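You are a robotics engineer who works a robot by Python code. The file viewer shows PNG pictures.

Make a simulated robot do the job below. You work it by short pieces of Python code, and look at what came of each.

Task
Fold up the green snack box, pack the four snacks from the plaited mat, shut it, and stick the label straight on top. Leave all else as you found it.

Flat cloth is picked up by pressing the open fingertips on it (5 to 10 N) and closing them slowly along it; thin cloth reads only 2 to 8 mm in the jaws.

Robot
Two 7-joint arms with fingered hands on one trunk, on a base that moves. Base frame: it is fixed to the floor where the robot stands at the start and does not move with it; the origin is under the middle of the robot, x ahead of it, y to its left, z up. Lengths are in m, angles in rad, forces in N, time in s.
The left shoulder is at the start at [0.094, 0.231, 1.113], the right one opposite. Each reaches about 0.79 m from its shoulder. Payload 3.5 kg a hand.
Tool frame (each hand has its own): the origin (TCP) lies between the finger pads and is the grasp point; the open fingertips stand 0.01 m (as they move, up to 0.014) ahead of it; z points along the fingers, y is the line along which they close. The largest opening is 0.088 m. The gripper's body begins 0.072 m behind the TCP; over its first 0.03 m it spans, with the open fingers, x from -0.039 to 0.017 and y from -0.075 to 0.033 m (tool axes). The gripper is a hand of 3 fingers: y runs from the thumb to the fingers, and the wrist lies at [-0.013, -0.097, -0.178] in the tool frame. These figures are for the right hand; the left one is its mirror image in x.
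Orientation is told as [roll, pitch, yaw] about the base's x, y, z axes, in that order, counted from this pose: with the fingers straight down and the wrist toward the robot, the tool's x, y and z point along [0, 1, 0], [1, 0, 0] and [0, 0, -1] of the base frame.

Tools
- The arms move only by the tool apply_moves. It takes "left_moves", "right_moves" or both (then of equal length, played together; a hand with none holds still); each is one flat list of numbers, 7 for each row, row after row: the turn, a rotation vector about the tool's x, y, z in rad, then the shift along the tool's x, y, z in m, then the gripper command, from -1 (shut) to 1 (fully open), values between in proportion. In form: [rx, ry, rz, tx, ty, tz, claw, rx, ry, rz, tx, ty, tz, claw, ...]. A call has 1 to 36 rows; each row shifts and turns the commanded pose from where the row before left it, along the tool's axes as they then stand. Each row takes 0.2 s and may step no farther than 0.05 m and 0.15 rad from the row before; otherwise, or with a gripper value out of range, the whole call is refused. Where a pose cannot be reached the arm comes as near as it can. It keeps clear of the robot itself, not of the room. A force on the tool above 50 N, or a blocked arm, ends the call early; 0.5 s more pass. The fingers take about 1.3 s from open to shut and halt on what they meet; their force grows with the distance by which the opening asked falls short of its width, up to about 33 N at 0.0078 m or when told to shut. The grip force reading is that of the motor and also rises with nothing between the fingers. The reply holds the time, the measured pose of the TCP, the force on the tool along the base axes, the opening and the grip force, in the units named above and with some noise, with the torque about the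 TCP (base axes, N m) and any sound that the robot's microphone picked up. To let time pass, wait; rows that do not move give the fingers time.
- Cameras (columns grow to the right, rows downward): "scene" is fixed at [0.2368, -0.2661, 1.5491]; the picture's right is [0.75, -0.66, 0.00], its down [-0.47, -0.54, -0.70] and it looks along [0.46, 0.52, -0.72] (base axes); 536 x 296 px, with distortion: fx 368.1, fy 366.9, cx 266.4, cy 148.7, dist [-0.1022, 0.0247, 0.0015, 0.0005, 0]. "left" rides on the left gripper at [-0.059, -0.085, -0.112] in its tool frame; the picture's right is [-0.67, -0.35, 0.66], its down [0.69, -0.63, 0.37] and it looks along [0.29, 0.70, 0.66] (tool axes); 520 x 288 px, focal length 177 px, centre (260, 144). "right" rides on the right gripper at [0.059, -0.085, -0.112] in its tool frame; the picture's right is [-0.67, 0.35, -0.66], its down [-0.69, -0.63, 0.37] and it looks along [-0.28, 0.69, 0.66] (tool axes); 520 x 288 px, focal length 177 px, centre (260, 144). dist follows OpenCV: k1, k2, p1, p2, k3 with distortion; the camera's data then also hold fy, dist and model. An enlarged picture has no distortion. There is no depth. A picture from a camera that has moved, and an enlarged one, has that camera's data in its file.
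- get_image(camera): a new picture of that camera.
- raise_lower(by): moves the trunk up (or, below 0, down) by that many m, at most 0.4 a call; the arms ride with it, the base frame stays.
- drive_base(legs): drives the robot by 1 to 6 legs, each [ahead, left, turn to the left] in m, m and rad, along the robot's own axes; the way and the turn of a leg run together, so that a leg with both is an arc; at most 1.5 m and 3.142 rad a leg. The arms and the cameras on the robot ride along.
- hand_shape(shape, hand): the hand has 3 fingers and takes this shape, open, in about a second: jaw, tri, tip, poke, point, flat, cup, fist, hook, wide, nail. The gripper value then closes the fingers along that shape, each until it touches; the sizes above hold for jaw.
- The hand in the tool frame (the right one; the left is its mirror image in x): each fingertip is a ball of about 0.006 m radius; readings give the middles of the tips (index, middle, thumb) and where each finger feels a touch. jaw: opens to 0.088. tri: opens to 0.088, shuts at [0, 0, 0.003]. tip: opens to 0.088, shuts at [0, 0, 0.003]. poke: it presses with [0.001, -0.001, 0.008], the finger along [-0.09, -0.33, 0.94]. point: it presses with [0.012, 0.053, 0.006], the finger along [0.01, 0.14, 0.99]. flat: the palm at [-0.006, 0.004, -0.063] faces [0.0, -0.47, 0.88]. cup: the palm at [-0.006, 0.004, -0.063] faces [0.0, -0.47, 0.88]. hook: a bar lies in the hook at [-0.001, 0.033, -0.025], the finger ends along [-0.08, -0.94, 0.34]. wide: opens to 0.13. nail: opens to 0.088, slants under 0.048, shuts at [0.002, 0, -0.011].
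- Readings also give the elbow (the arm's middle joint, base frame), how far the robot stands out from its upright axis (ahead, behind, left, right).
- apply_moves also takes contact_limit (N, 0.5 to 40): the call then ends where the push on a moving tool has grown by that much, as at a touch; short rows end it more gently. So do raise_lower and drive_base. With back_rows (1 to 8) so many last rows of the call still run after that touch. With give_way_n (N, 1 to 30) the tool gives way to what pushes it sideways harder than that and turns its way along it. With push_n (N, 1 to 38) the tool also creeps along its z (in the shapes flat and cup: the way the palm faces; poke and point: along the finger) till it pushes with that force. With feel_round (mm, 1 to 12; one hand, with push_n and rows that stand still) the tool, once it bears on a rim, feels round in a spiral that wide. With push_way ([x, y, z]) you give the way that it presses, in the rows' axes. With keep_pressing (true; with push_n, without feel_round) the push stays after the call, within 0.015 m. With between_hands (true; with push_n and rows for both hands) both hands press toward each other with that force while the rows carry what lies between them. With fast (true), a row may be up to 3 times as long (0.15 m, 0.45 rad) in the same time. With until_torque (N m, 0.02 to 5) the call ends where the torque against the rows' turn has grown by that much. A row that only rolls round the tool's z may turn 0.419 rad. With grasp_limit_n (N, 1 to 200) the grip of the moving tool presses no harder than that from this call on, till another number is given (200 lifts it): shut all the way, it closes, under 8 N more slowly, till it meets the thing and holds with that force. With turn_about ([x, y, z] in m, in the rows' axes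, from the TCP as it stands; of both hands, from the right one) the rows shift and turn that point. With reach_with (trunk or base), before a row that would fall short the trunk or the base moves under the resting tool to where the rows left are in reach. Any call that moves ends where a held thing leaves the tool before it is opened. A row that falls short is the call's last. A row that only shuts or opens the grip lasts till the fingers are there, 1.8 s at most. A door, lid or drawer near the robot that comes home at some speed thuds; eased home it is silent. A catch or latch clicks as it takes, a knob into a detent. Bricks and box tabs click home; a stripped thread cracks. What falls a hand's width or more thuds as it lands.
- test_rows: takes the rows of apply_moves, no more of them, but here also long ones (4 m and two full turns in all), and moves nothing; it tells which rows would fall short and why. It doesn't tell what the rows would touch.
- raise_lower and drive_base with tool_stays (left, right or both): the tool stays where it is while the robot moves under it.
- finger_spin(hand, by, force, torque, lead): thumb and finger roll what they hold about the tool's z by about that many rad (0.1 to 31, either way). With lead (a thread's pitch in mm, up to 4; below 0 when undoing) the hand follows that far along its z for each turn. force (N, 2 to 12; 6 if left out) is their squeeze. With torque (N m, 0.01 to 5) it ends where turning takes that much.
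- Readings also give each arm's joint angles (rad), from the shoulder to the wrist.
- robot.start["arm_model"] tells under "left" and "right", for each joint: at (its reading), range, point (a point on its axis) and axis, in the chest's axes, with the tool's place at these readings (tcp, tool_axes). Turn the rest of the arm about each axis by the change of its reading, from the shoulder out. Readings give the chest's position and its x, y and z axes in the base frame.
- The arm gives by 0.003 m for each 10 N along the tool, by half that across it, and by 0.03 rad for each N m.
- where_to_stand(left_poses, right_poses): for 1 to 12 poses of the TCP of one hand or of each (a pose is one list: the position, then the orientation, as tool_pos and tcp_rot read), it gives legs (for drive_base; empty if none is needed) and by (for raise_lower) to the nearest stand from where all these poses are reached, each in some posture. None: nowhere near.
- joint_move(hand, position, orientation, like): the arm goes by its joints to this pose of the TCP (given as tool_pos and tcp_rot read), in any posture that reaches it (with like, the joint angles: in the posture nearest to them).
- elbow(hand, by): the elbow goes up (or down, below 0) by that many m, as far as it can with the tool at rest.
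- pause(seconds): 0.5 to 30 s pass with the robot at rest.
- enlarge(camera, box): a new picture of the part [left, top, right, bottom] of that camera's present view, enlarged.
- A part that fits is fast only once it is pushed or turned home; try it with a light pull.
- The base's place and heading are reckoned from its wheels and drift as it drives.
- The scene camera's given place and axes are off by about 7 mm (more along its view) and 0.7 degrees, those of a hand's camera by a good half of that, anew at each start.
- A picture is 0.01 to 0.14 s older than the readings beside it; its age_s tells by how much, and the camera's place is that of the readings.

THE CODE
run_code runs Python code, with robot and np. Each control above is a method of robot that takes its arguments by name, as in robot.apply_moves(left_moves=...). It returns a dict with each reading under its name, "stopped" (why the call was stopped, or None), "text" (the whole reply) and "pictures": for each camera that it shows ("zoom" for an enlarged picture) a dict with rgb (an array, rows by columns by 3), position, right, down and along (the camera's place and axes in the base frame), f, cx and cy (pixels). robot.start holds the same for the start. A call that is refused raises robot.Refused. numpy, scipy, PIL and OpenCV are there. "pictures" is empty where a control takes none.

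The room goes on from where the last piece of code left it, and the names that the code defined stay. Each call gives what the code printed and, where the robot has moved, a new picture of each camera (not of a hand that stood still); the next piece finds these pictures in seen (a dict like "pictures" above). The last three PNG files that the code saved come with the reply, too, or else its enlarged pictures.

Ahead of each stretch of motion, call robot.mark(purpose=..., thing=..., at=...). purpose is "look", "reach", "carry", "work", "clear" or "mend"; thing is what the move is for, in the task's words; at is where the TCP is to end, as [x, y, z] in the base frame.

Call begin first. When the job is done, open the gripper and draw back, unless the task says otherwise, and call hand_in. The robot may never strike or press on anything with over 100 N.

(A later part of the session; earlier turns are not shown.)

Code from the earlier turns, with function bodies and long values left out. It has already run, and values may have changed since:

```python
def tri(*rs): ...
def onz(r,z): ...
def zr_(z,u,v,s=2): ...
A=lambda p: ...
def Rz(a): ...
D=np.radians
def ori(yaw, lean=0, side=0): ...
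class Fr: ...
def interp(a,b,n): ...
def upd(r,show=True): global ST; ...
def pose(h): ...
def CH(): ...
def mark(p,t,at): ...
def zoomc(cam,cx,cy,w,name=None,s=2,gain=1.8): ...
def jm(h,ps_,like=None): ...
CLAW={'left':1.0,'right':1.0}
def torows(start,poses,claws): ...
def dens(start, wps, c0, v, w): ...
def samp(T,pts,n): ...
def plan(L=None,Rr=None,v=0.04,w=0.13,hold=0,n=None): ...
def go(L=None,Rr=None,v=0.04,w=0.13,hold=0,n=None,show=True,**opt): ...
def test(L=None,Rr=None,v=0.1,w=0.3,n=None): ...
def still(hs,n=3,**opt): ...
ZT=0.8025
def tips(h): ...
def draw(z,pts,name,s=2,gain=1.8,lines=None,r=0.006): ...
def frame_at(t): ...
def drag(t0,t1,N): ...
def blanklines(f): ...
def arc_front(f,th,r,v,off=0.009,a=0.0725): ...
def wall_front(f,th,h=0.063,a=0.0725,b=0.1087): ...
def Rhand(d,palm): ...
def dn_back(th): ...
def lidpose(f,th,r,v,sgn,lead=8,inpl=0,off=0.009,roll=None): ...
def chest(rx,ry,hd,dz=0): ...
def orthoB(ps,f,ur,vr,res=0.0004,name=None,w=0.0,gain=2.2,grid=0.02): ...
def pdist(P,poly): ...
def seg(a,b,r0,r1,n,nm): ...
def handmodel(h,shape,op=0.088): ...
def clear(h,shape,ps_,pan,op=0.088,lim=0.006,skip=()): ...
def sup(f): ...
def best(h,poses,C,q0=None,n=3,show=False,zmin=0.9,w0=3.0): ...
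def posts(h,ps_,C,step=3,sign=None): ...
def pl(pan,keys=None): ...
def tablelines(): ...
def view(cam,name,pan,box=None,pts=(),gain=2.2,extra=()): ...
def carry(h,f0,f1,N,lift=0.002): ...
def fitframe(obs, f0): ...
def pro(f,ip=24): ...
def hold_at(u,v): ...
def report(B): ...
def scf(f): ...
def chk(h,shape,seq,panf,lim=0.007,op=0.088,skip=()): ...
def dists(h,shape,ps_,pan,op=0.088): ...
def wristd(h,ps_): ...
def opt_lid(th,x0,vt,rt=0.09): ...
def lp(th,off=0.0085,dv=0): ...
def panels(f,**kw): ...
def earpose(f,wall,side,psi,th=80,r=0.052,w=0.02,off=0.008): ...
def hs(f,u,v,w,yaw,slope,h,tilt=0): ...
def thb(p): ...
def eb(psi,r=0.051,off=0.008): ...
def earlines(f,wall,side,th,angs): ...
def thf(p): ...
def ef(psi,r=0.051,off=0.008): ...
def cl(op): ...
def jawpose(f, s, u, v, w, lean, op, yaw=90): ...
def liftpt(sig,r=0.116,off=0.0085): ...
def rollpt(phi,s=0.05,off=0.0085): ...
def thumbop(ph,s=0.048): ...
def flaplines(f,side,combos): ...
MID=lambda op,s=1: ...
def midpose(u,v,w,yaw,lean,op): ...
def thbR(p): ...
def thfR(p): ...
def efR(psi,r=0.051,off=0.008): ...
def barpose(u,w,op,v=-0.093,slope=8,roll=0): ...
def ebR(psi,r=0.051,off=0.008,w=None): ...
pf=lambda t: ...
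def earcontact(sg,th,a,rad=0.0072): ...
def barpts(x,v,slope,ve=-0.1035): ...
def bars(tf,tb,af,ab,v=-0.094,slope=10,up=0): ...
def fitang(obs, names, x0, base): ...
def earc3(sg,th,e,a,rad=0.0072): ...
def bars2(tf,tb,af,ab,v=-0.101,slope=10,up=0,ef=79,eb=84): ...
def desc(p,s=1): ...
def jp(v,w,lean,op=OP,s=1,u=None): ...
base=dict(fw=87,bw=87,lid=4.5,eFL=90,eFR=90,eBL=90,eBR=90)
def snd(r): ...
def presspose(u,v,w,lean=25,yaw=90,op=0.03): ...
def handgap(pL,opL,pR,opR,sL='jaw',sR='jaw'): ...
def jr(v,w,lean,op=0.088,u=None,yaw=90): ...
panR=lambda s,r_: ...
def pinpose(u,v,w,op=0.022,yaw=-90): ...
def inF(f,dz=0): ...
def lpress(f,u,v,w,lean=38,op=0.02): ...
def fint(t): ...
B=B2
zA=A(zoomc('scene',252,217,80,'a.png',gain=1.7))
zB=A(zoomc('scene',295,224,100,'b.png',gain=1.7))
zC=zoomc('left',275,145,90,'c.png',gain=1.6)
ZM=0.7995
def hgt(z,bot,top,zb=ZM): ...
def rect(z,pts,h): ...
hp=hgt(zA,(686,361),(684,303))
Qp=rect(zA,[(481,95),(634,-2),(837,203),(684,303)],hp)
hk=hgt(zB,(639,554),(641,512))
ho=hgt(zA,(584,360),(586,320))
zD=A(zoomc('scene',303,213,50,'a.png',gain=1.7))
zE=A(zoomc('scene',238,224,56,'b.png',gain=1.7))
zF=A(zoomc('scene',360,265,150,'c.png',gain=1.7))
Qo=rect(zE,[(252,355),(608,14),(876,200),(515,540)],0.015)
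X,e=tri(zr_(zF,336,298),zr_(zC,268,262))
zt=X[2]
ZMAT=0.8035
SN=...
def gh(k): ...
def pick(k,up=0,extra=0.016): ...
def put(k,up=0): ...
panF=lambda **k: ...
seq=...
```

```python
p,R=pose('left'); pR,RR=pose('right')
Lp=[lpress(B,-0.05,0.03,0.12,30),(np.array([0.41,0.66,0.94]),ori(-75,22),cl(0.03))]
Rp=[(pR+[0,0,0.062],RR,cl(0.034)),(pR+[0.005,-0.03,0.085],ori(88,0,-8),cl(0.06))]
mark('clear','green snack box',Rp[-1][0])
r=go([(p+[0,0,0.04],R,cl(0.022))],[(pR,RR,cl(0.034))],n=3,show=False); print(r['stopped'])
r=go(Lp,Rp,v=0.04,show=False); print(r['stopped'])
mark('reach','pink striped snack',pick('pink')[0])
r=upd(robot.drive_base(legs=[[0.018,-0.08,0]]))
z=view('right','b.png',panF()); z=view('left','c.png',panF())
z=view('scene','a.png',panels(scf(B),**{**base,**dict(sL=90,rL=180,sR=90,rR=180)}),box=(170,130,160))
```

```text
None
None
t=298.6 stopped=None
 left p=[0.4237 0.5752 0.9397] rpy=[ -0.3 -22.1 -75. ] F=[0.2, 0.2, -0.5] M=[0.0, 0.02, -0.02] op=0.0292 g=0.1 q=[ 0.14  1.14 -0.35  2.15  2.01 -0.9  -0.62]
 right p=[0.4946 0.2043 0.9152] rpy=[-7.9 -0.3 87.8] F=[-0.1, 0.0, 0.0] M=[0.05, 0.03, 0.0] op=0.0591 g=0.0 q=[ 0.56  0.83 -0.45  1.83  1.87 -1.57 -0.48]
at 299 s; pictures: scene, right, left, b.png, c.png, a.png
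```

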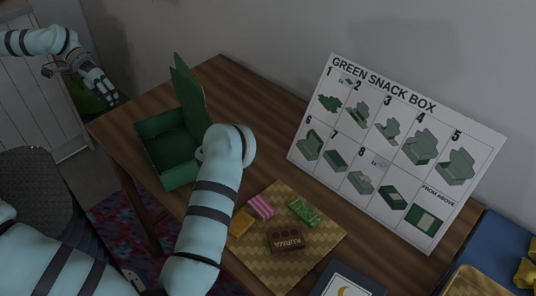

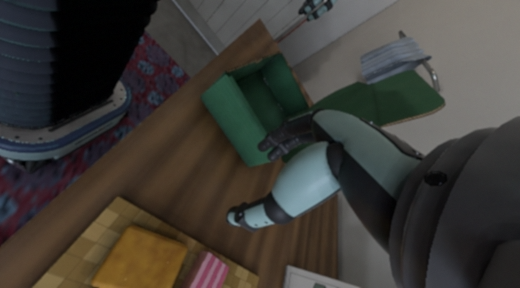

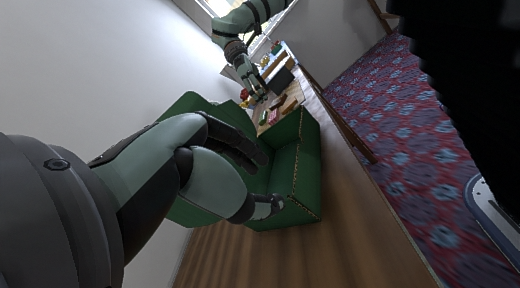

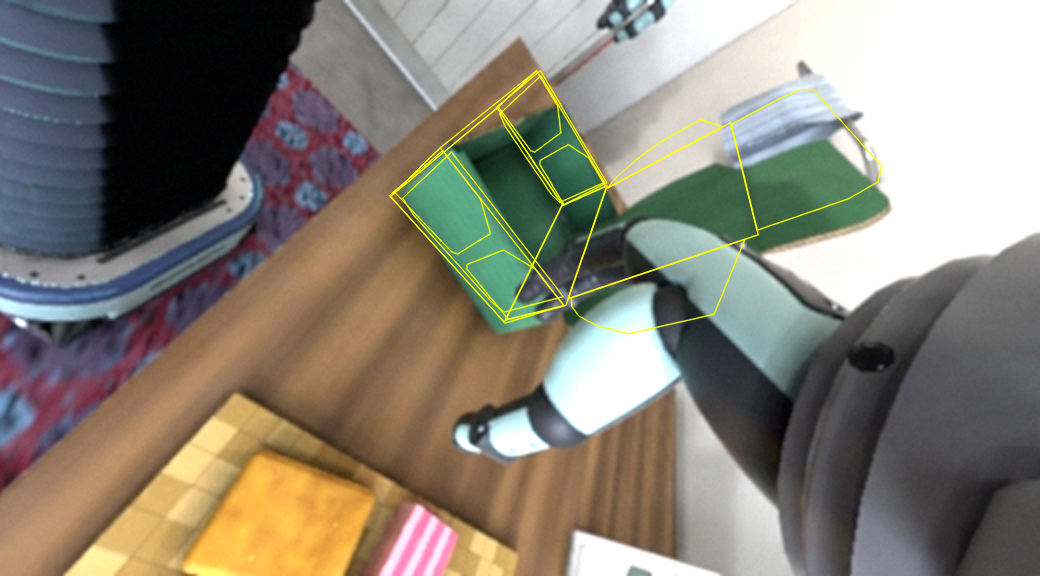

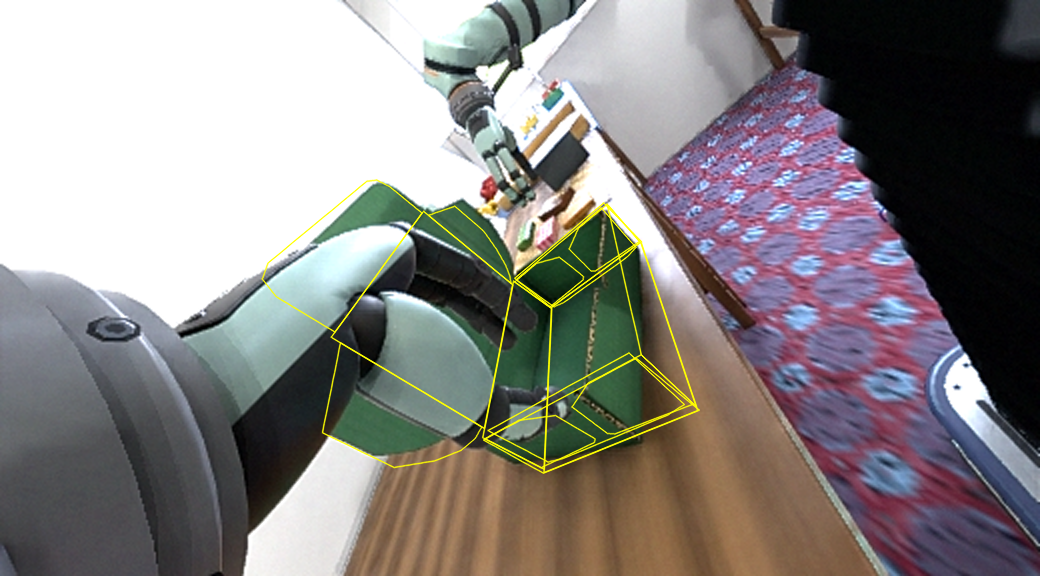

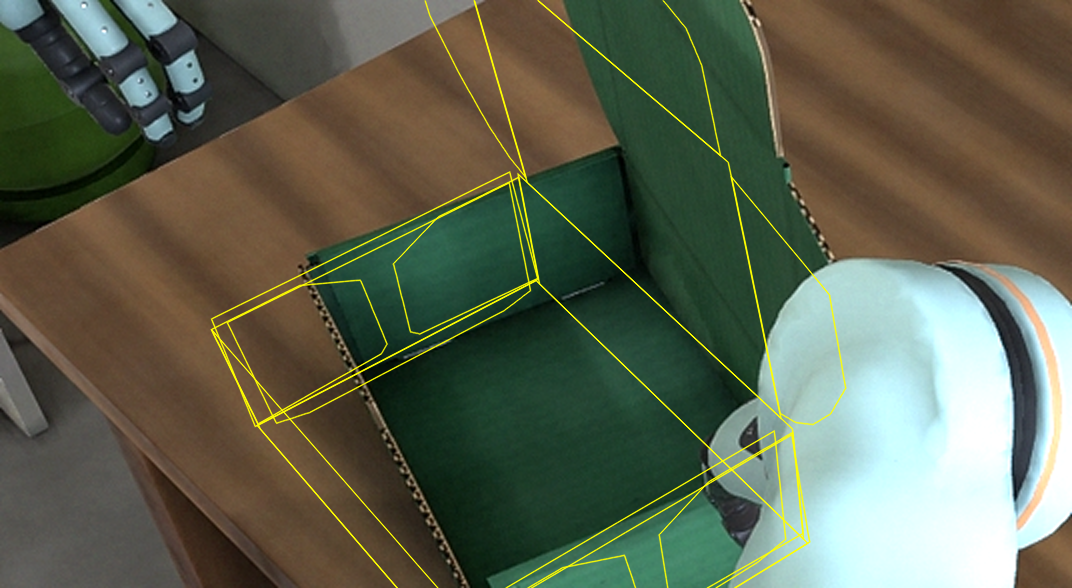

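```python
zr1=zoomc('right',250,110,150,'b.png',gain=2.2); zl1=zoomc('left',290,170,160,'c.png',gain=2.4); zs1=z
zr0=robot.get_image(camera='right')['pictures']['right']
print(r['text'])
```

```text
time: 298.6
left_tool_pos: [0.4237, 0.5752, 0.9397]
left_tcp_rot: [-0.006, -0.386, -1.309]
left_contact_force: [0.2, 0.2, -0.5]
left_moment: [0.0, 0.02, -0.02]
left_opening: 0.0292
left_gripper_force: 0.1
left_shape: jaw
left_fingertips: [[-0.0051, 0.0213, 0.0036], [0.0088, 0.0207, 0.0031], [0.0015, -0.0227, 0.0023]]
left_joint angles: [0.145, 1.136, -0.346, 2.154, 2.011, -0.899, -0.621]
left_elbow: [0.1705, 0.9094, 1.0756]
right_tool_pos: [0.4946, 0.2043, 0.9152]
right_tcp_rot: [-0.138, -0.005, 1.533]
right_contact_force: [-0.1, 0.0, 0.0]
right_moment: [0.05, 0.03, 0.0]
right_opening: 0.0591
right_gripper_force: 0.0
right_shape: jaw
right_fingertips: [[0.0059, 0.0356, 0.003], [-0.0092, 0.0363, 0.0027], [-0.0006, -0.0363, 0.0014]]
right_joint angles: [0.56, 0.826, -0.447, 1.834, 1.873, -1.573, -0.478]
right_elbow: [0.2367, -0.038, 1.0373]
trunk travel left (down, up): [-0.287, 0.168]
robot x, y, heading: [0.0596, 0.4086, -0.047]
stands out: [0.484, 0.245, 0.582, 0.517]
chest position: [0.0586, 0.4045, 1.2109]
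chest axes: [[0.9958, -0.0473, -0.0789], [0.0476, 0.9989, 0.0027], [0.0787, -0.0064, 0.9969]]
at 299 s; pictures: b.png, c.png
```

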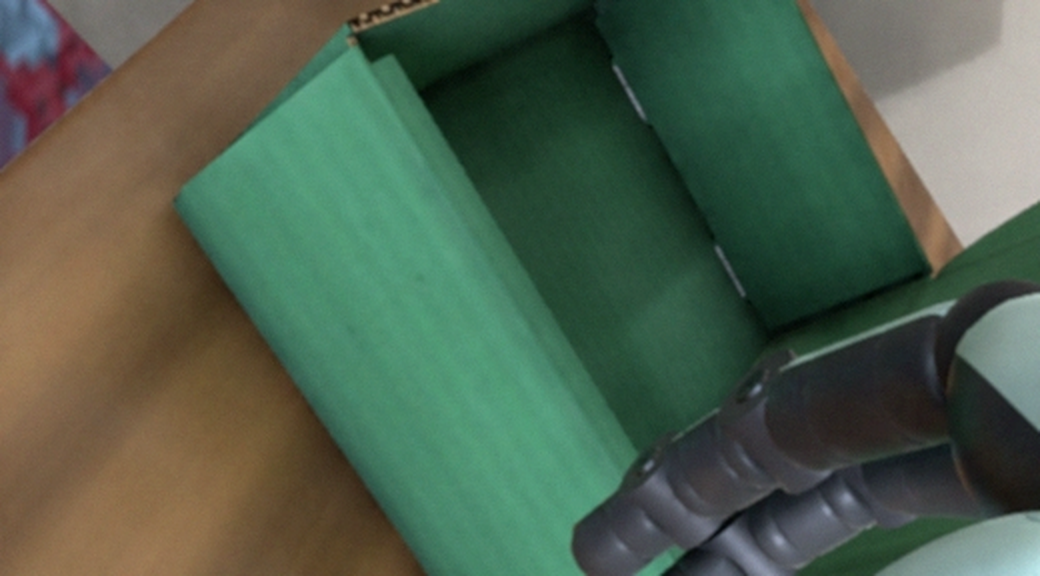

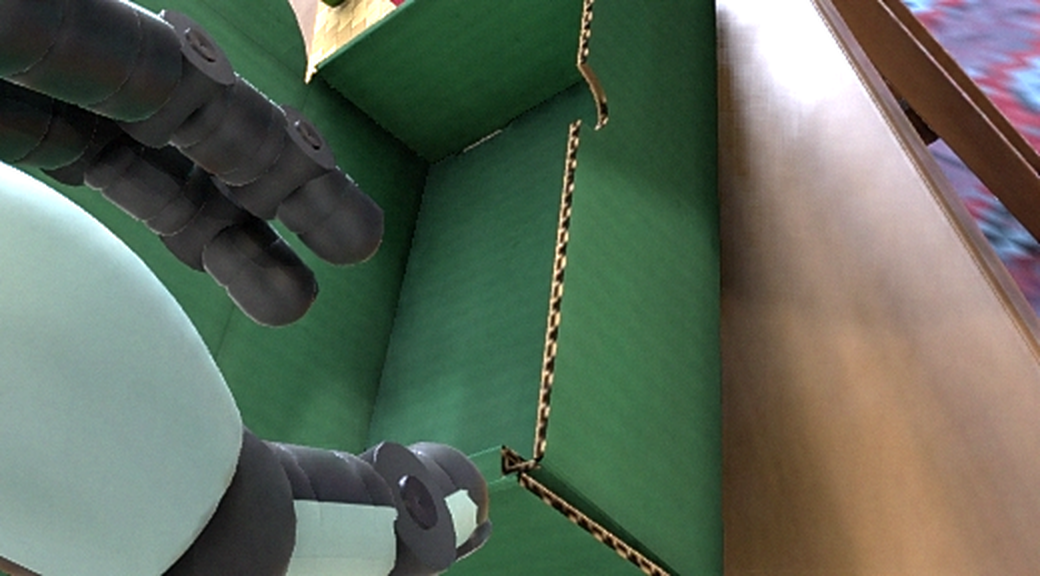

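```python
Br=fitframe([(zr1,(174,203),(-0.0714,-0.109,-0.002)),(zr0,(500,335),(0.0714,-0.109,-0.002)),(zr1,(616,66),(-0.0475,0.1003,0.0005)),(zr1,(644,118),(-0.027,0.1003,0.0005)),(zr1,(717,247),(0.027,0.1003,0.0005)),(zr1,(745,295),(0.0475,0.1003,0.0005))],B)
Bl=fitframe([(zl1,(428,163),(0.067,-0.1005,0)),(zl1,(464,151),(0.0475,-0.1003,0.0005)),(zl1,(500,131),(0.027,-0.1003,0.0005)),(zl1,(540,460),(-0.0737,0.1054,0.0615)),(zl1,(574,123),(-0.0737,0.012,0.0615))],B)
Bs=fitframe([(zs1,(403,359),(-0.0475,0.1003,-0.0035)),(zs1,(447,343),(-0.027,0.1003,-0.0035)),(zs1,(563,298),(0.027,0.1003,-0.0035)),(zs1,(606,283),(0.0475,0.1003,-0.0035)),(zs1,(300,268),(-0.0737,0.1054,0.0575)),(zs1,(465,586),(-0.0737,-0.085,0.0575))],B)
print('mat corner',onz(zr_(zr0,238,394),ZMAT))
for q in[(262,449),(378,492),(184,570)]: print('orange',onz(zr_(zr0,*q),ZMAT+0.014))
for q in[(416,502),(459,533)]: print('pink',onz(zr_(zr0,*q),ZMAT+0.019))
print(Qo,Qp)
```

```text
fit [ 0.5101  0.4207 -9.8469] [ 0.7  0.6 -0.5  2.2  0.9 -0.2  0.3 -1.1 -0.9 -1.  -0.4 -0.5]
fit [  0.5083   0.4219 -10.6524] [ 0.3 -2.8 -1.5  3.7 -0.5  3.8  0.8 -1.9  0.9 -2.8]
fit [  0.5141   0.4169 -10.3132] [  0.1   1.3  -0.    1.    2.    1.4   2.2   0.6  -0.4   6.3  -4.  -10.5]
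mat corner [0.4414 0.1604 0.8035]
orange [0.4632 0.1457 0.8175]
orange [0.524  0.1552 0.8175]
orange [0.4701 0.1035 0.8175]
pink [0.545  0.1598 0.8225]
pink [0.5819 0.1587 0.8225]
[[0.4666 0.1364 0.8145]
 [0.5312 0.1464 0.8145]
 [0.5388 0.1022 0.8145]
 [0.4749 0.0947 0.8145]] [[0.5537 0.1512 0.8187]
 [0.5899 0.1491 0.8187]
 [0.5872 0.0891 0.8187]
 [0.5519 0.0916 0.8187]]
at 299 s; pictures: none, as the robot has not moved
```

```python
B=Fr(0.5095,0.421,-10.1,ZT)
for k in SN: SN[k]['c']=(SN[k]['c'][0]-0.0055,SN[k]['c'][1]+0.008)
def boxlines(k,h,L,Wd,ang):
    c=np.array(SN[k]['c']); e=Rz(D(ang))[:2,:2]; Q=[np.r_[c+e@[a*L/2,b*Wd/2],ZMAT+h] for a,b in((1,1),(1,-1),(-1,-1),(-1,1),(1,1))]; return np.array(Q)
DIM={'pink':(0.019,0.060,0.036,87.5),'orange':(0.014,0.065,0.0437,8.5),'KURMA':(0.0175,0.0757,0.0503,-30.8),'green':(0.018,0.083,0.032,89)}
SL=lambda ks:[boxlines(k,*DIM[k]) for k in ks]
mark('reach','pink striped snack',pick('pink')[0])
r=go(None,[pick('pink',0.075,0.02),pick('pink',0.032,0.02)],v=0.035)
z=view('right','b.png',{},extra=SL(SN),gain=1.8)
zl=view('left','c.png',{},box=(272,110,70),extra=SL(SN),gain=1.8)
```

```text
t=300.8 stopped=None
 left p=[0.4238 0.5785 0.9392] rpy=[ -0.4 -22.3 -75. ] F=[0.2, -0.1, 0.7] M=[0.0, 0.0, -0.02] op=0.0292 g=0.0 q=[ 0.14  1.14 -0.35  2.15  2.01 -0.9  -0.62]
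 right p=[0.5665 0.1281 0.8507] rpy=[-14.7   0.2  87.5] F=[0.3, 0.2, 0.3] M=[-0.02, -0.01, 0.04] op=0.0795 g=0.0 q=[ 0.57  0.73 -0.35  1.38  1.84 -1.5  -1.  ]
  right joints allow a turn about the tool's z of: [2.269, -3.316]
at 301 s; pictures: scene, right, left, b.png, c.png
```

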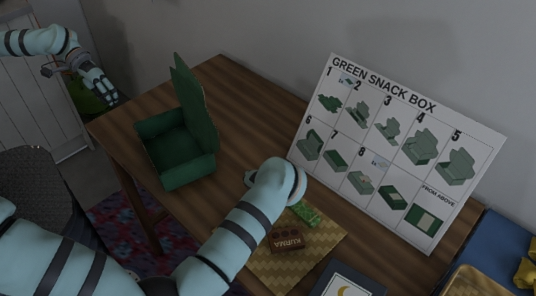

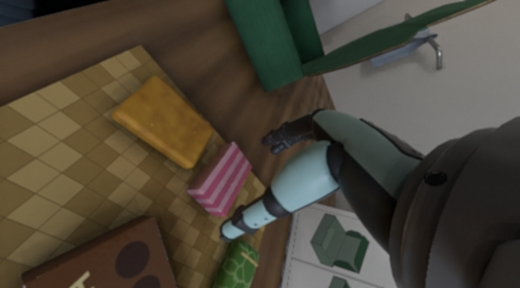

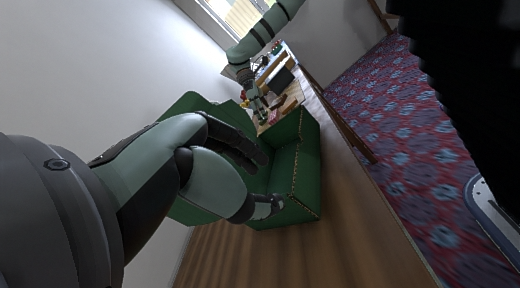

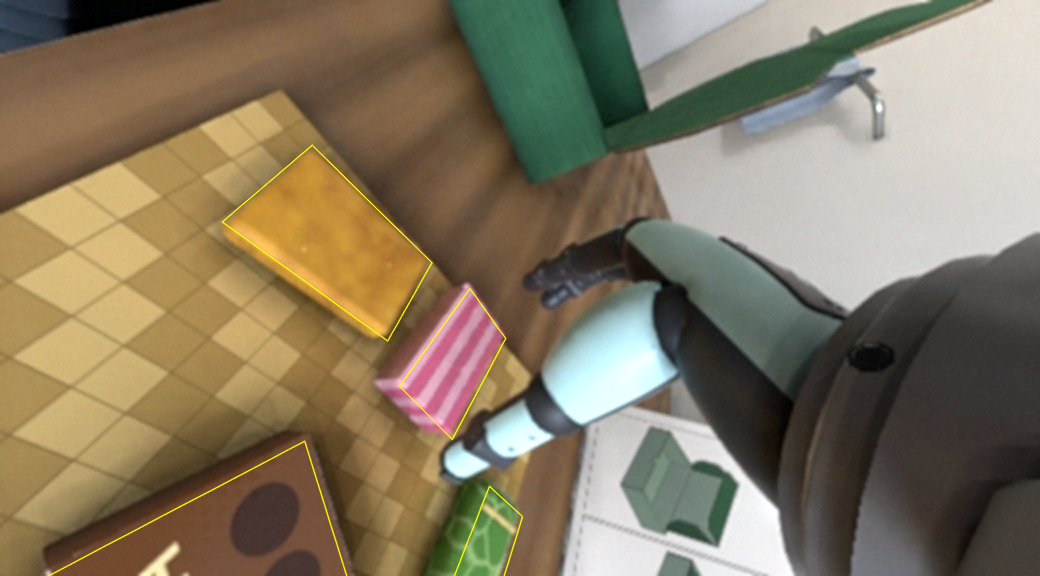

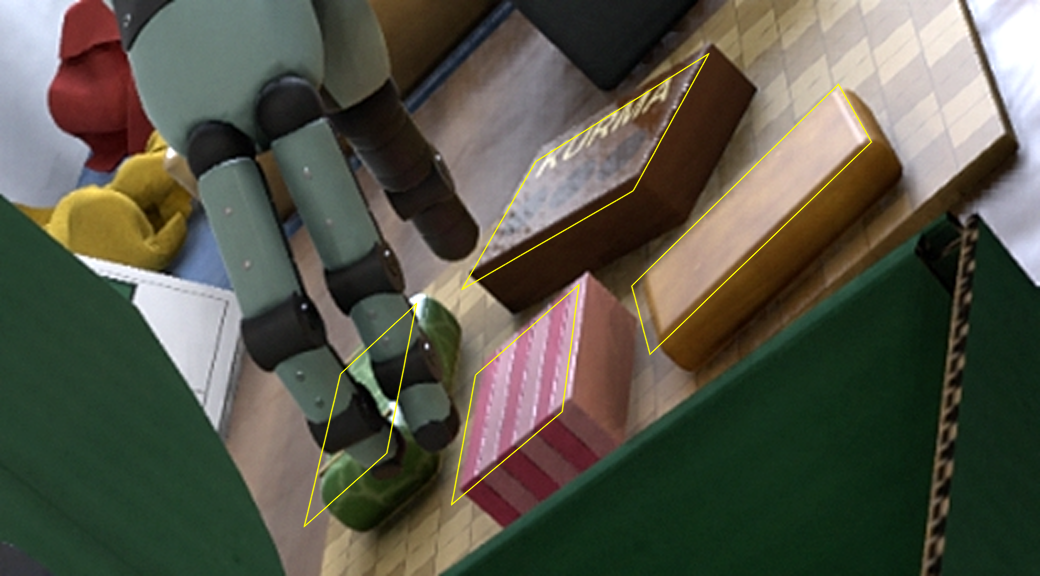

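```python
def shift(k,dx,dy): SN[k]['c']=(SN[k]['c'][0]+dx,SN[k]['c'][1]+dy)
shift('pink',-0.002,-0.001); shift('KURMA',-0.002,0.002); shift('green',-0.003,0); shift('orange',-0.001,0)
def grab(k,extra=0.02,lim=6):
    q=pick(k,0,extra); r=go(None,[q],v=0.008,contact_limit=5,show=False); print('down',r['stopped'],np.round(pose('right')[0],4),r['right_contact_force'])
    if r['stopped']: return r
    c=cl(SN[k]['wd']-0.012); r=upd(robot.apply_moves(right_moves=[0,0,0,0,0,0,c]*2,grasp_limit_n=lim)); CLAW['right']=c
    return r
def pathchk(h,wps,op,pan,lim=0.01,skip=('base',),n=3):
    sq=[pose(h)]+list(wps)
    for qa,qb in zip(sq,sq[1:]):
        for q in interp(qa[:2],qb[:2],n):
            s_=clear(h,'jaw',q,pan,op,lim=lim,skip=skip); s_=' '.join(w for w in s_.split() if 'table' not in w)
            if s_: print('  ',np.round(B.inv(q[0]),3),s_)
r=grab('pink')
Rput=put('pink')[1]
CW=[pick('pink',0.03)[:2],(B.p(0.01,-0.225,0.09),Rput),(B.p(0.005,-0.12,0.10),Rput),(B.p(0.018,0.01,0.10),Rput),(B.p(0.032,0.036,0.07),Rput),put('pink',0.018)]
pathchk('right',CW,0.06,panF())
```

```text
down None [0.5633 0.1284 0.8166] [-0.2, -0.1, 0.3]
t=303.7 stopped=None
 left p=[0.4237 0.5785 0.9392] rpy=[ -0.4 -22.3 -75. ] F=[0.1, -0.1, -0.8] M=[-0.01, 0.04, -0.02] op=0.0292 g=0.1 q=[ 0.14  1.14 -0.35  2.15  2.01 -0.9  -0.62]
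 right p=[0.5634 0.1283 0.8169] rpy=[-15.4   0.1  87.7] F=[0.5, 0.1, -0.3] M=[-0.03, 0.0, -0.01] op=0.0566 g=6.2 q=[ 0.53  0.68 -0.35  1.33  1.79 -1.44 -1.09]
  left_mean force: [0.12, 0.01, 0.22]
  right_mean force: [0.02, 0.19, -0.01]
  right_touch: [[0.0053, 0.0294, 0.0036], [-0.0091, 0.0304, 0.0032], [0.0, -0.0306, 0.0034]]
  right joints allow a turn about the tool's z of: [1.92, -3.316]
   [0.039 0.037 0.044] cuff-lid:8
   [0.042 0.037 0.032] cuff-lid:5
at 304 s; pictures: scene, right
```

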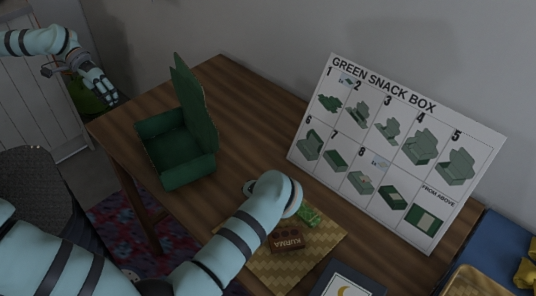

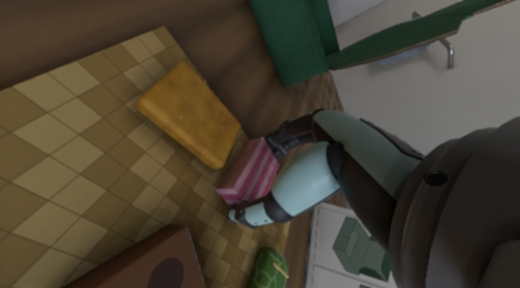

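```python
SN['pink']['to']=(0.040,0.037)
CW[-1]=put('pink',0.012)
mark('carry','pink striped snack',put('pink')[0])
r=go(None,CW,v=0.035,show=False); print(r['stopped'],r['right_contact_force'])
if not r['stopped']:
    r=go(None,[put('pink',-0.002)],v=0.005,contact_limit=2.5)
    print(B.inv(pose('right')[0]))
    z=view('right','b.png',panF(),box=(240,170,260)); z=view('left','c.png',panF(),box=(280,165,160))
```

```text
None [0.2, 0.2, -1.3]
t=308.9 stopped=stopped in row 4 (right hand): the force on the tool changed by as much as was asked; the commanded pose now lies on the row's line, as far along as the tool got
 left p=[0.4244 0.578  0.9384] rpy=[ -0.4 -22.4 -75. ] F=[0.1, 0.0, 0.9] M=[0.01, 0.02, -0.04] op=0.0292 g=0.2 q=[ 0.14  1.14 -0.35  2.15  2.01 -0.9  -0.62]
 right p=[0.5567 0.4536 0.8156] rpy=[-15.2   0.2  79.8] F=[-0.5, 0.0, 0.5] M=[0.01, -0.04, 0.0] op=0.0563 g=6.2 q=[ 0.78  0.18 -0.8   1.31  1.08 -1.14 -0.34]
  right_touch: [[0.0054, 0.03, 0.0024], [-0.009, 0.03, 0.0027], [-0.0008, -0.0302, 0.0034]]
  right joints allow a turn about the tool's z of: [0.873, -1.047]
  stopped in row 4 (right hand): the force on the tool changed by as much as was asked; the commanded pose now lies on the row's line, as far along as the tool got
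[0.0408 0.0404 0.0131]
at 309 s; pictures: scene, right, b.png, c.png
```

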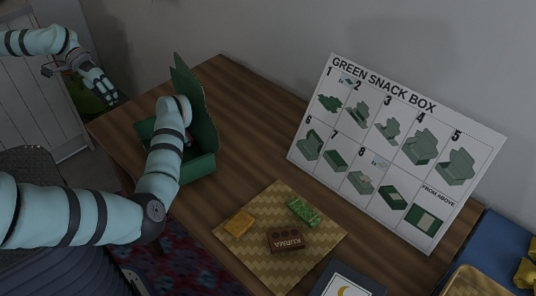

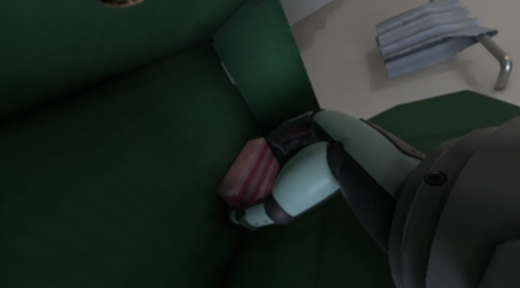

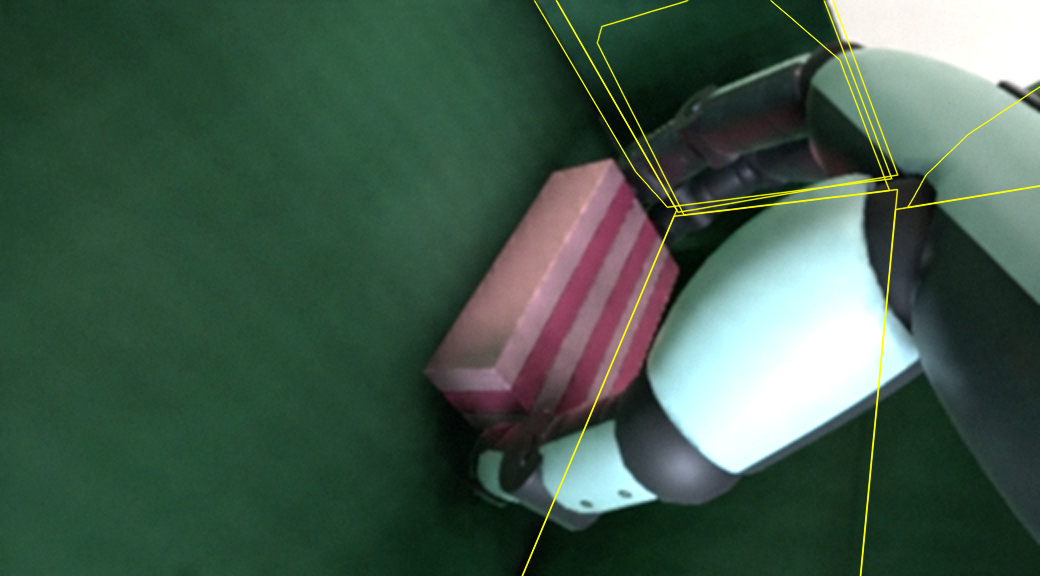

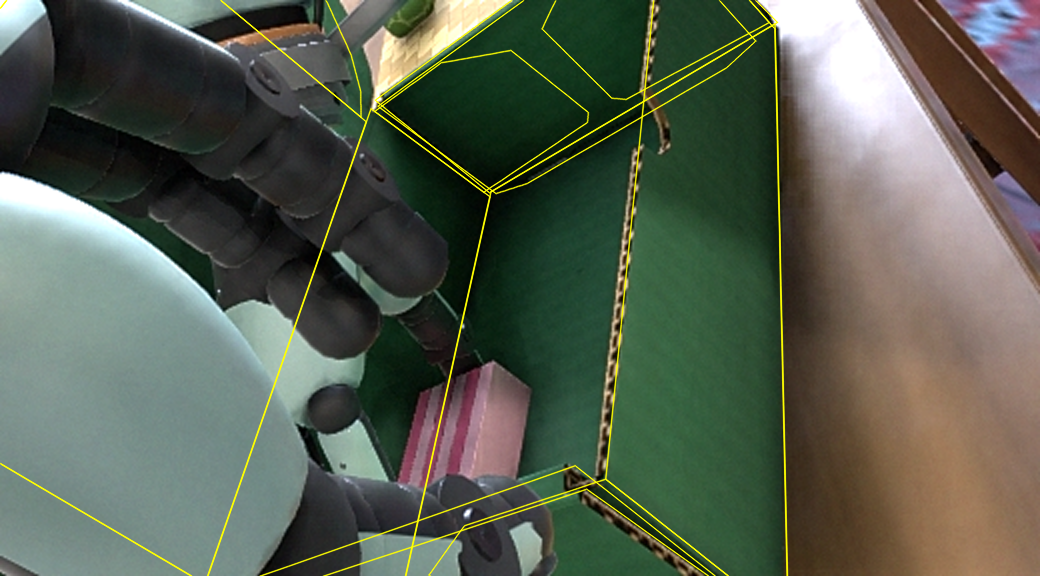

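```python
def leave_to(k,k2,op):
    p,R=pose('right'); q=pick(k2,0.07,0.018); Rm=interp((p,R),q[:2],2)[0][1]; b=B.inv(p)
    return [(p+B.R@[-0.002,0,0.03],R,cl(op)),(B.p(min(b[0],0.012),b[1]-0.005,0.088),R,cl(op)),(B.p(-0.012,-0.15,0.10),Rm,q[2]),q,pick(k2,0.03,0.018)]
def letgo(op):
    c=cl(op); r=upd(robot.apply_moves(right_moves=[0,0,0,0,0,0,c]),False); CLAW['right']=c; return r
W=leave_to('pink','orange',0.067); pathchk('right',W,0.075,panF())
```

```text
[0.04  0.04  0.023] idx-innerL:3 mid-innerL:3 idxtip-innerL:5 midtip-innerL:5 idx-earBL:6 mid-earBL:7 cuff-lid:8 idxtip-earBL:8 midtip-earBL:8 idx-outerL:9 mid-outerL:9
   [0.039 0.04  0.033] idx-innerL:3 mid-innerL:4 idxtip-innerL:5 midtip-innerL:5 idx-earBL:7 mid-earBL:7 idxtip-earBL:8 midtip-earBL:8 cuff-lid:8 idx-outerL:10 mid-outerL:10
   [0.039 0.04  0.043] idx-innerL:4 mid-innerL:4 idxtip-innerL:5 midtip-innerL:5 idx-earBL:8 mid-earBL:8 idxtip-earBL:8 midtip-earBL:8 cuff-lid:9
   [0.03  0.039 0.058] idx-innerL:7 idxtip-innerL:7 mid-innerL:8 midtip-innerL:8
at 309 s; pictures: none, as the robot has not moved
```

```python
mark('clear','pink striped snack',W[1][0]); letgo(0.066)
W[0]=(W[0][0],W[0][1],cl(0.066)); W[1]=(W[1][0],W[1][1],cl(0.066))
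r=go(None,W[:2],v=0.025,show=False)
mark('reach','orange snack',pick('orange')[0])
r=go(None,W[2:],v=0.035)
z=view('right','b.png',{},extra=SL(['orange','KURMA','green']),gain=1.8)
```

```text
t=314.7 stopped=None
 left p=[0.4224 0.5783 0.9392] rpy=[ -0.4 -22.3 -75. ] F=[-0.1, -0.5, 0.1] M=[0.0, -0.02, -0.01] op=0.0292 g=0.0 q=[ 0.15  1.14 -0.35  2.15  2.01 -0.9  -0.62]
 right p=[0.4967 0.1279 0.8429] rpy=[-14.6   0.2   8.6] F=[0.3, 0.0, -0.7] M=[-0.02, 0.04, 0.01] op=0.0805 g=0.0 q=[ 0.25  0.68 -0.43  2.02  0.68 -1.59  0.89]
  right joints allow a turn about the tool's z of: [1.571, -4.887]
at 315 s; pictures: scene, right, b.png
```

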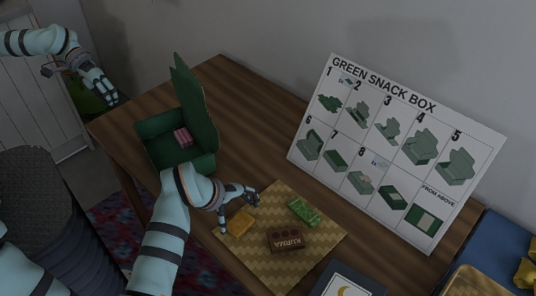

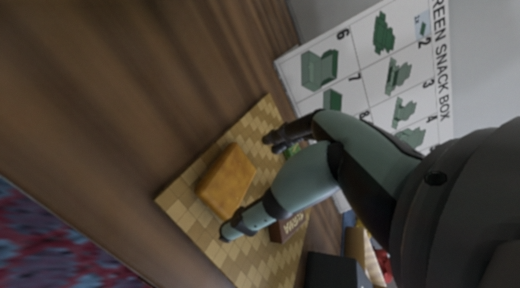

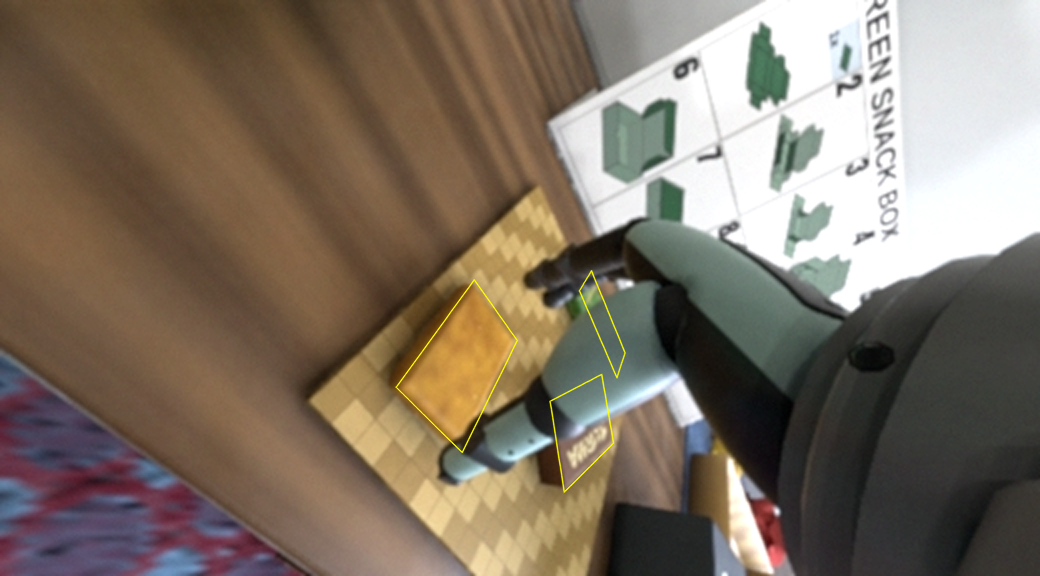

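```python
gh_old=gh
def gh(k): return {'orange':0.0127,'pink':0.0137}.get(k,0.0125)
r=grab('orange',0.017)
SN['orange']['to']=(0.036,-0.044)
Rput=put('orange')[1]; q=pick('orange',0.04); Rm=interp(q[:2],put('orange'),3)[1][1]
CW=[q[:2],(B.p(0.0,-0.2,0.095),Rm),(B.p(0.008,-0.07,0.10),Rput),(B.p(0.028,-0.044,0.07),Rput),put('orange',0.012)]
pathchk('right',CW,0.065,panF())
```

```text
down None [0.4955 0.1289 0.8198] [0.1, 0.7, -0.3]
t=317.4 stopped=None
 left p=[0.4226 0.5783 0.9391] rpy=[ -0.4 -22.3 -75. ] F=[-0.5, 1.0, -0.1] M=[-0.02, 0.0, -0.01] op=0.0292 g=0.2 q=[ 0.15  1.14 -0.35  2.15  2.01 -0.9  -0.62]
 right p=[0.4954 0.1289 0.8197] rpy=[-15.1   0.1   8.6] F=[0.1, 0.5, -0.2] M=[-0.02, -0.02, -0.02] op=0.0563 g=5.8 q=[ 0.23  0.66 -0.47  1.97  0.59 -1.5   0.87]
  left_mean force: [0.03, 0.06, 0.09]
  right_mean force: [0.16, -0.17, 0.01]
  right_touch: [[0.0049, 0.0309, 0.0025], [-0.0092, 0.0311, 0.0043], [0.0002, -0.0298, 0.0028]]
  right joints allow a turn about the tool's z of: [1.396, -4.887]
   [ 0.021 -0.053  0.08 ] thumbtip-innerR:10
at 317 s; pictures: scene, right
```

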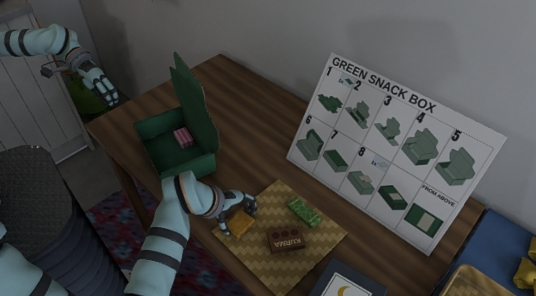

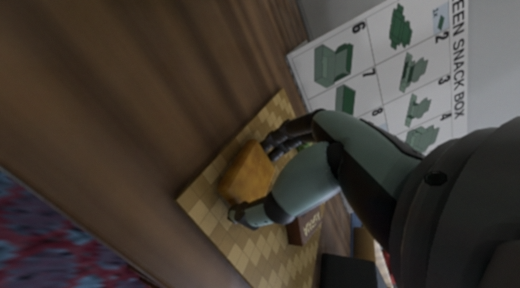

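```python
CW[0]=(pose('right')[0]+[0,0,0.035],pose('right')[1]); CW[-1]=put('orange',0.016)
mark('carry','orange snack',put('orange')[0])
r=go(None,CW,v=0.03,show=False); print(r['stopped'],r['right_contact_force'],r['right_opening'],B.inv(pose('right')[0]))
if not r['stopped']:
    r=go(None,[put('orange',0.0)],v=0.005,contact_limit=2.5)
    print(B.inv(pose('right')[0]))
    z=view('right','b.png',panF(),box=(240,170,260)); z=view('left','c.png',panF(),box=(280,165,160))
```

```text
None [0.0, -0.1, -0.2] 0.0532 [ 0.0371 -0.0431  0.0236]
t=322.1 stopped=stopped in row 3 (right hand): the force on the tool changed by as much as was asked; the commanded pose now lies on the row's line, as far along as the tool got
 left p=[0.4226 0.5787 0.9391] rpy=[ -0.4 -22.4 -75. ] F=[-0.7, 0.4, -0.2] M=[-0.01, 0.0, 0.0] op=0.0292 g=0.2 q=[ 0.14  1.14 -0.34  2.15  2.01 -0.9  -0.62]
 right p=[0.5371 0.3727 0.8205] rpy=[-15.1   0.2  79.8] F=[-0.3, 0.2, 1.2] M=[0.04, -0.06, 0.0] op=0.0533 g=0.8 q=[ 0.7   0.44 -0.82  1.56  1.2  -1.14 -0.33]
  right_touch: [[0.0053, 0.0321, 0.0042], [-0.0091, 0.033, 0.0081], [0.0008, -0.0306, 0.0025]]
  right joints allow a turn about the tool's z of: [1.396, -4.014]
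  stopped in row 3 (right hand): the force on the tool changed by as much as was asked; the commanded pose now lies on the row's line, as far along as the tool got
[ 0.0356 -0.0427  0.018 ]
at 322 s; pictures: scene, right, b.png, c.png
```

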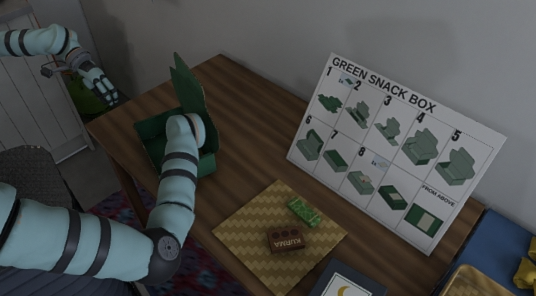

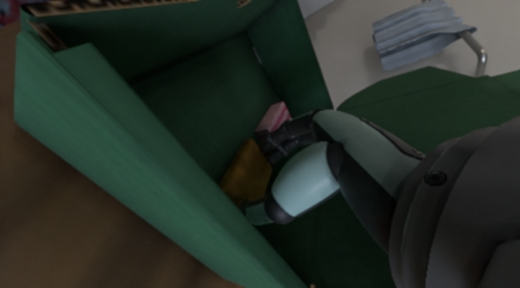

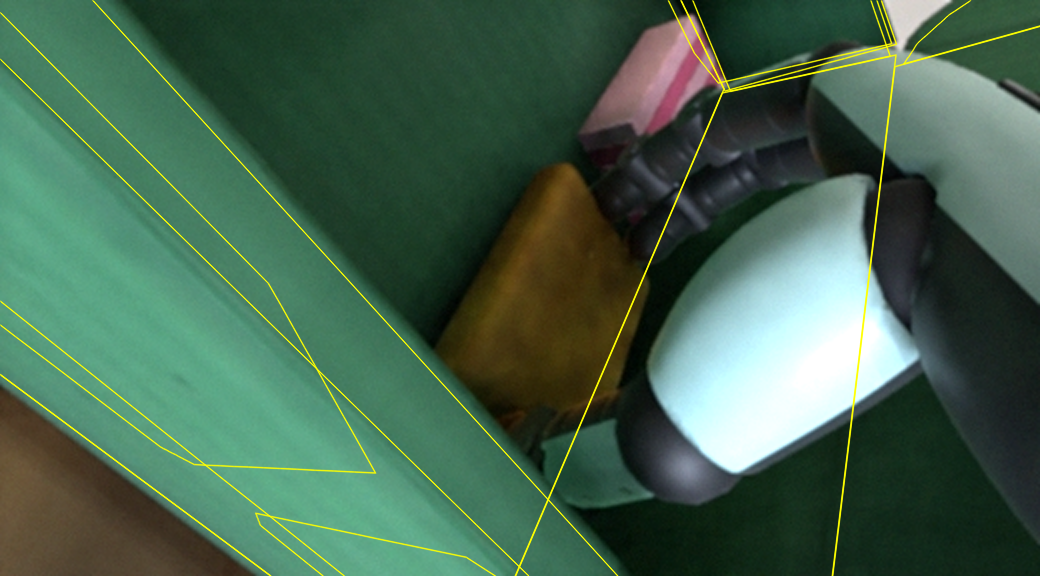

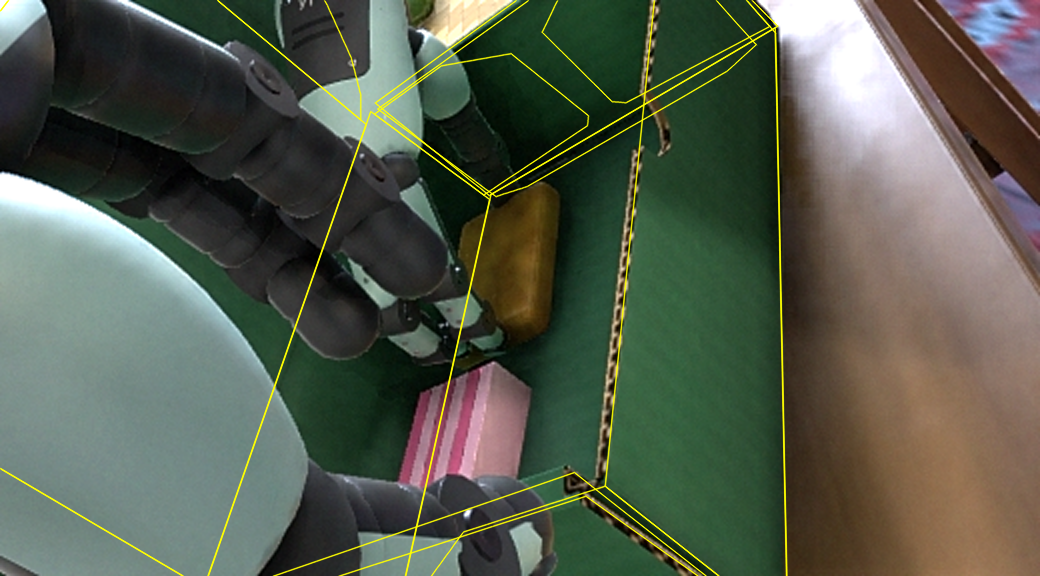

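```python
p,R=pose('right')
r=go(None,[(p+[0,0,-0.004],R,cl(0.053))],n=2,show=False); print(r['stopped'],r['right_contact_force'])
mark('clear','orange snack',B.p(0.012,-0.05,0.088)); letgo(0.070)
W=leave_to('orange','KURMA',0.07); pathchk('right',W,0.07,panF())
r=go(None,W[:2],v=0.025,show=False)
mark('reach','date box snack',pick('KURMA')[0])
r=go(None,W[2:],v=0.04,hold=1)
z=view('right','b.png',{},extra=SL(['KURMA','green']),gain=1.8)
z=view('left','c.png',panF(),box=(280,165,160)); z=zoomc('scene',180,145,100,'a.png',gain=2.2)
```

```text
None [0.1, -0.5, 4.2]
   [ 0.026 -0.044  0.061] thumbtip-innerR:9
   [ 0.019 -0.046  0.074] thumbtip-innerR:9
t=329.6 stopped=None
 left p=[0.4225 0.5778 0.9392] rpy=[ -0.2 -22.2 -75. ] F=[0.0, -0.4, 0.5] M=[0.0, 0.03, 0.0] op=0.0292 g=0.0 q=[ 0.14  1.14 -0.34  2.15  2.01 -0.9  -0.62]
 right p=[0.547  0.0297 0.8495] rpy=[ 0.2  0.1 59.2] F=[0.4, -0.4, 1.2] M=[-0.01, -0.01, -0.02] op=0.0677 g=0.0 q=[ 0.54  0.95 -0.41  1.29  1.98 -1.37 -0.68]
  right joints allow a turn about the tool's z of: [3.491, -1.396]
at 330 s; pictures: scene, right, b.png, c.png, a.png
```

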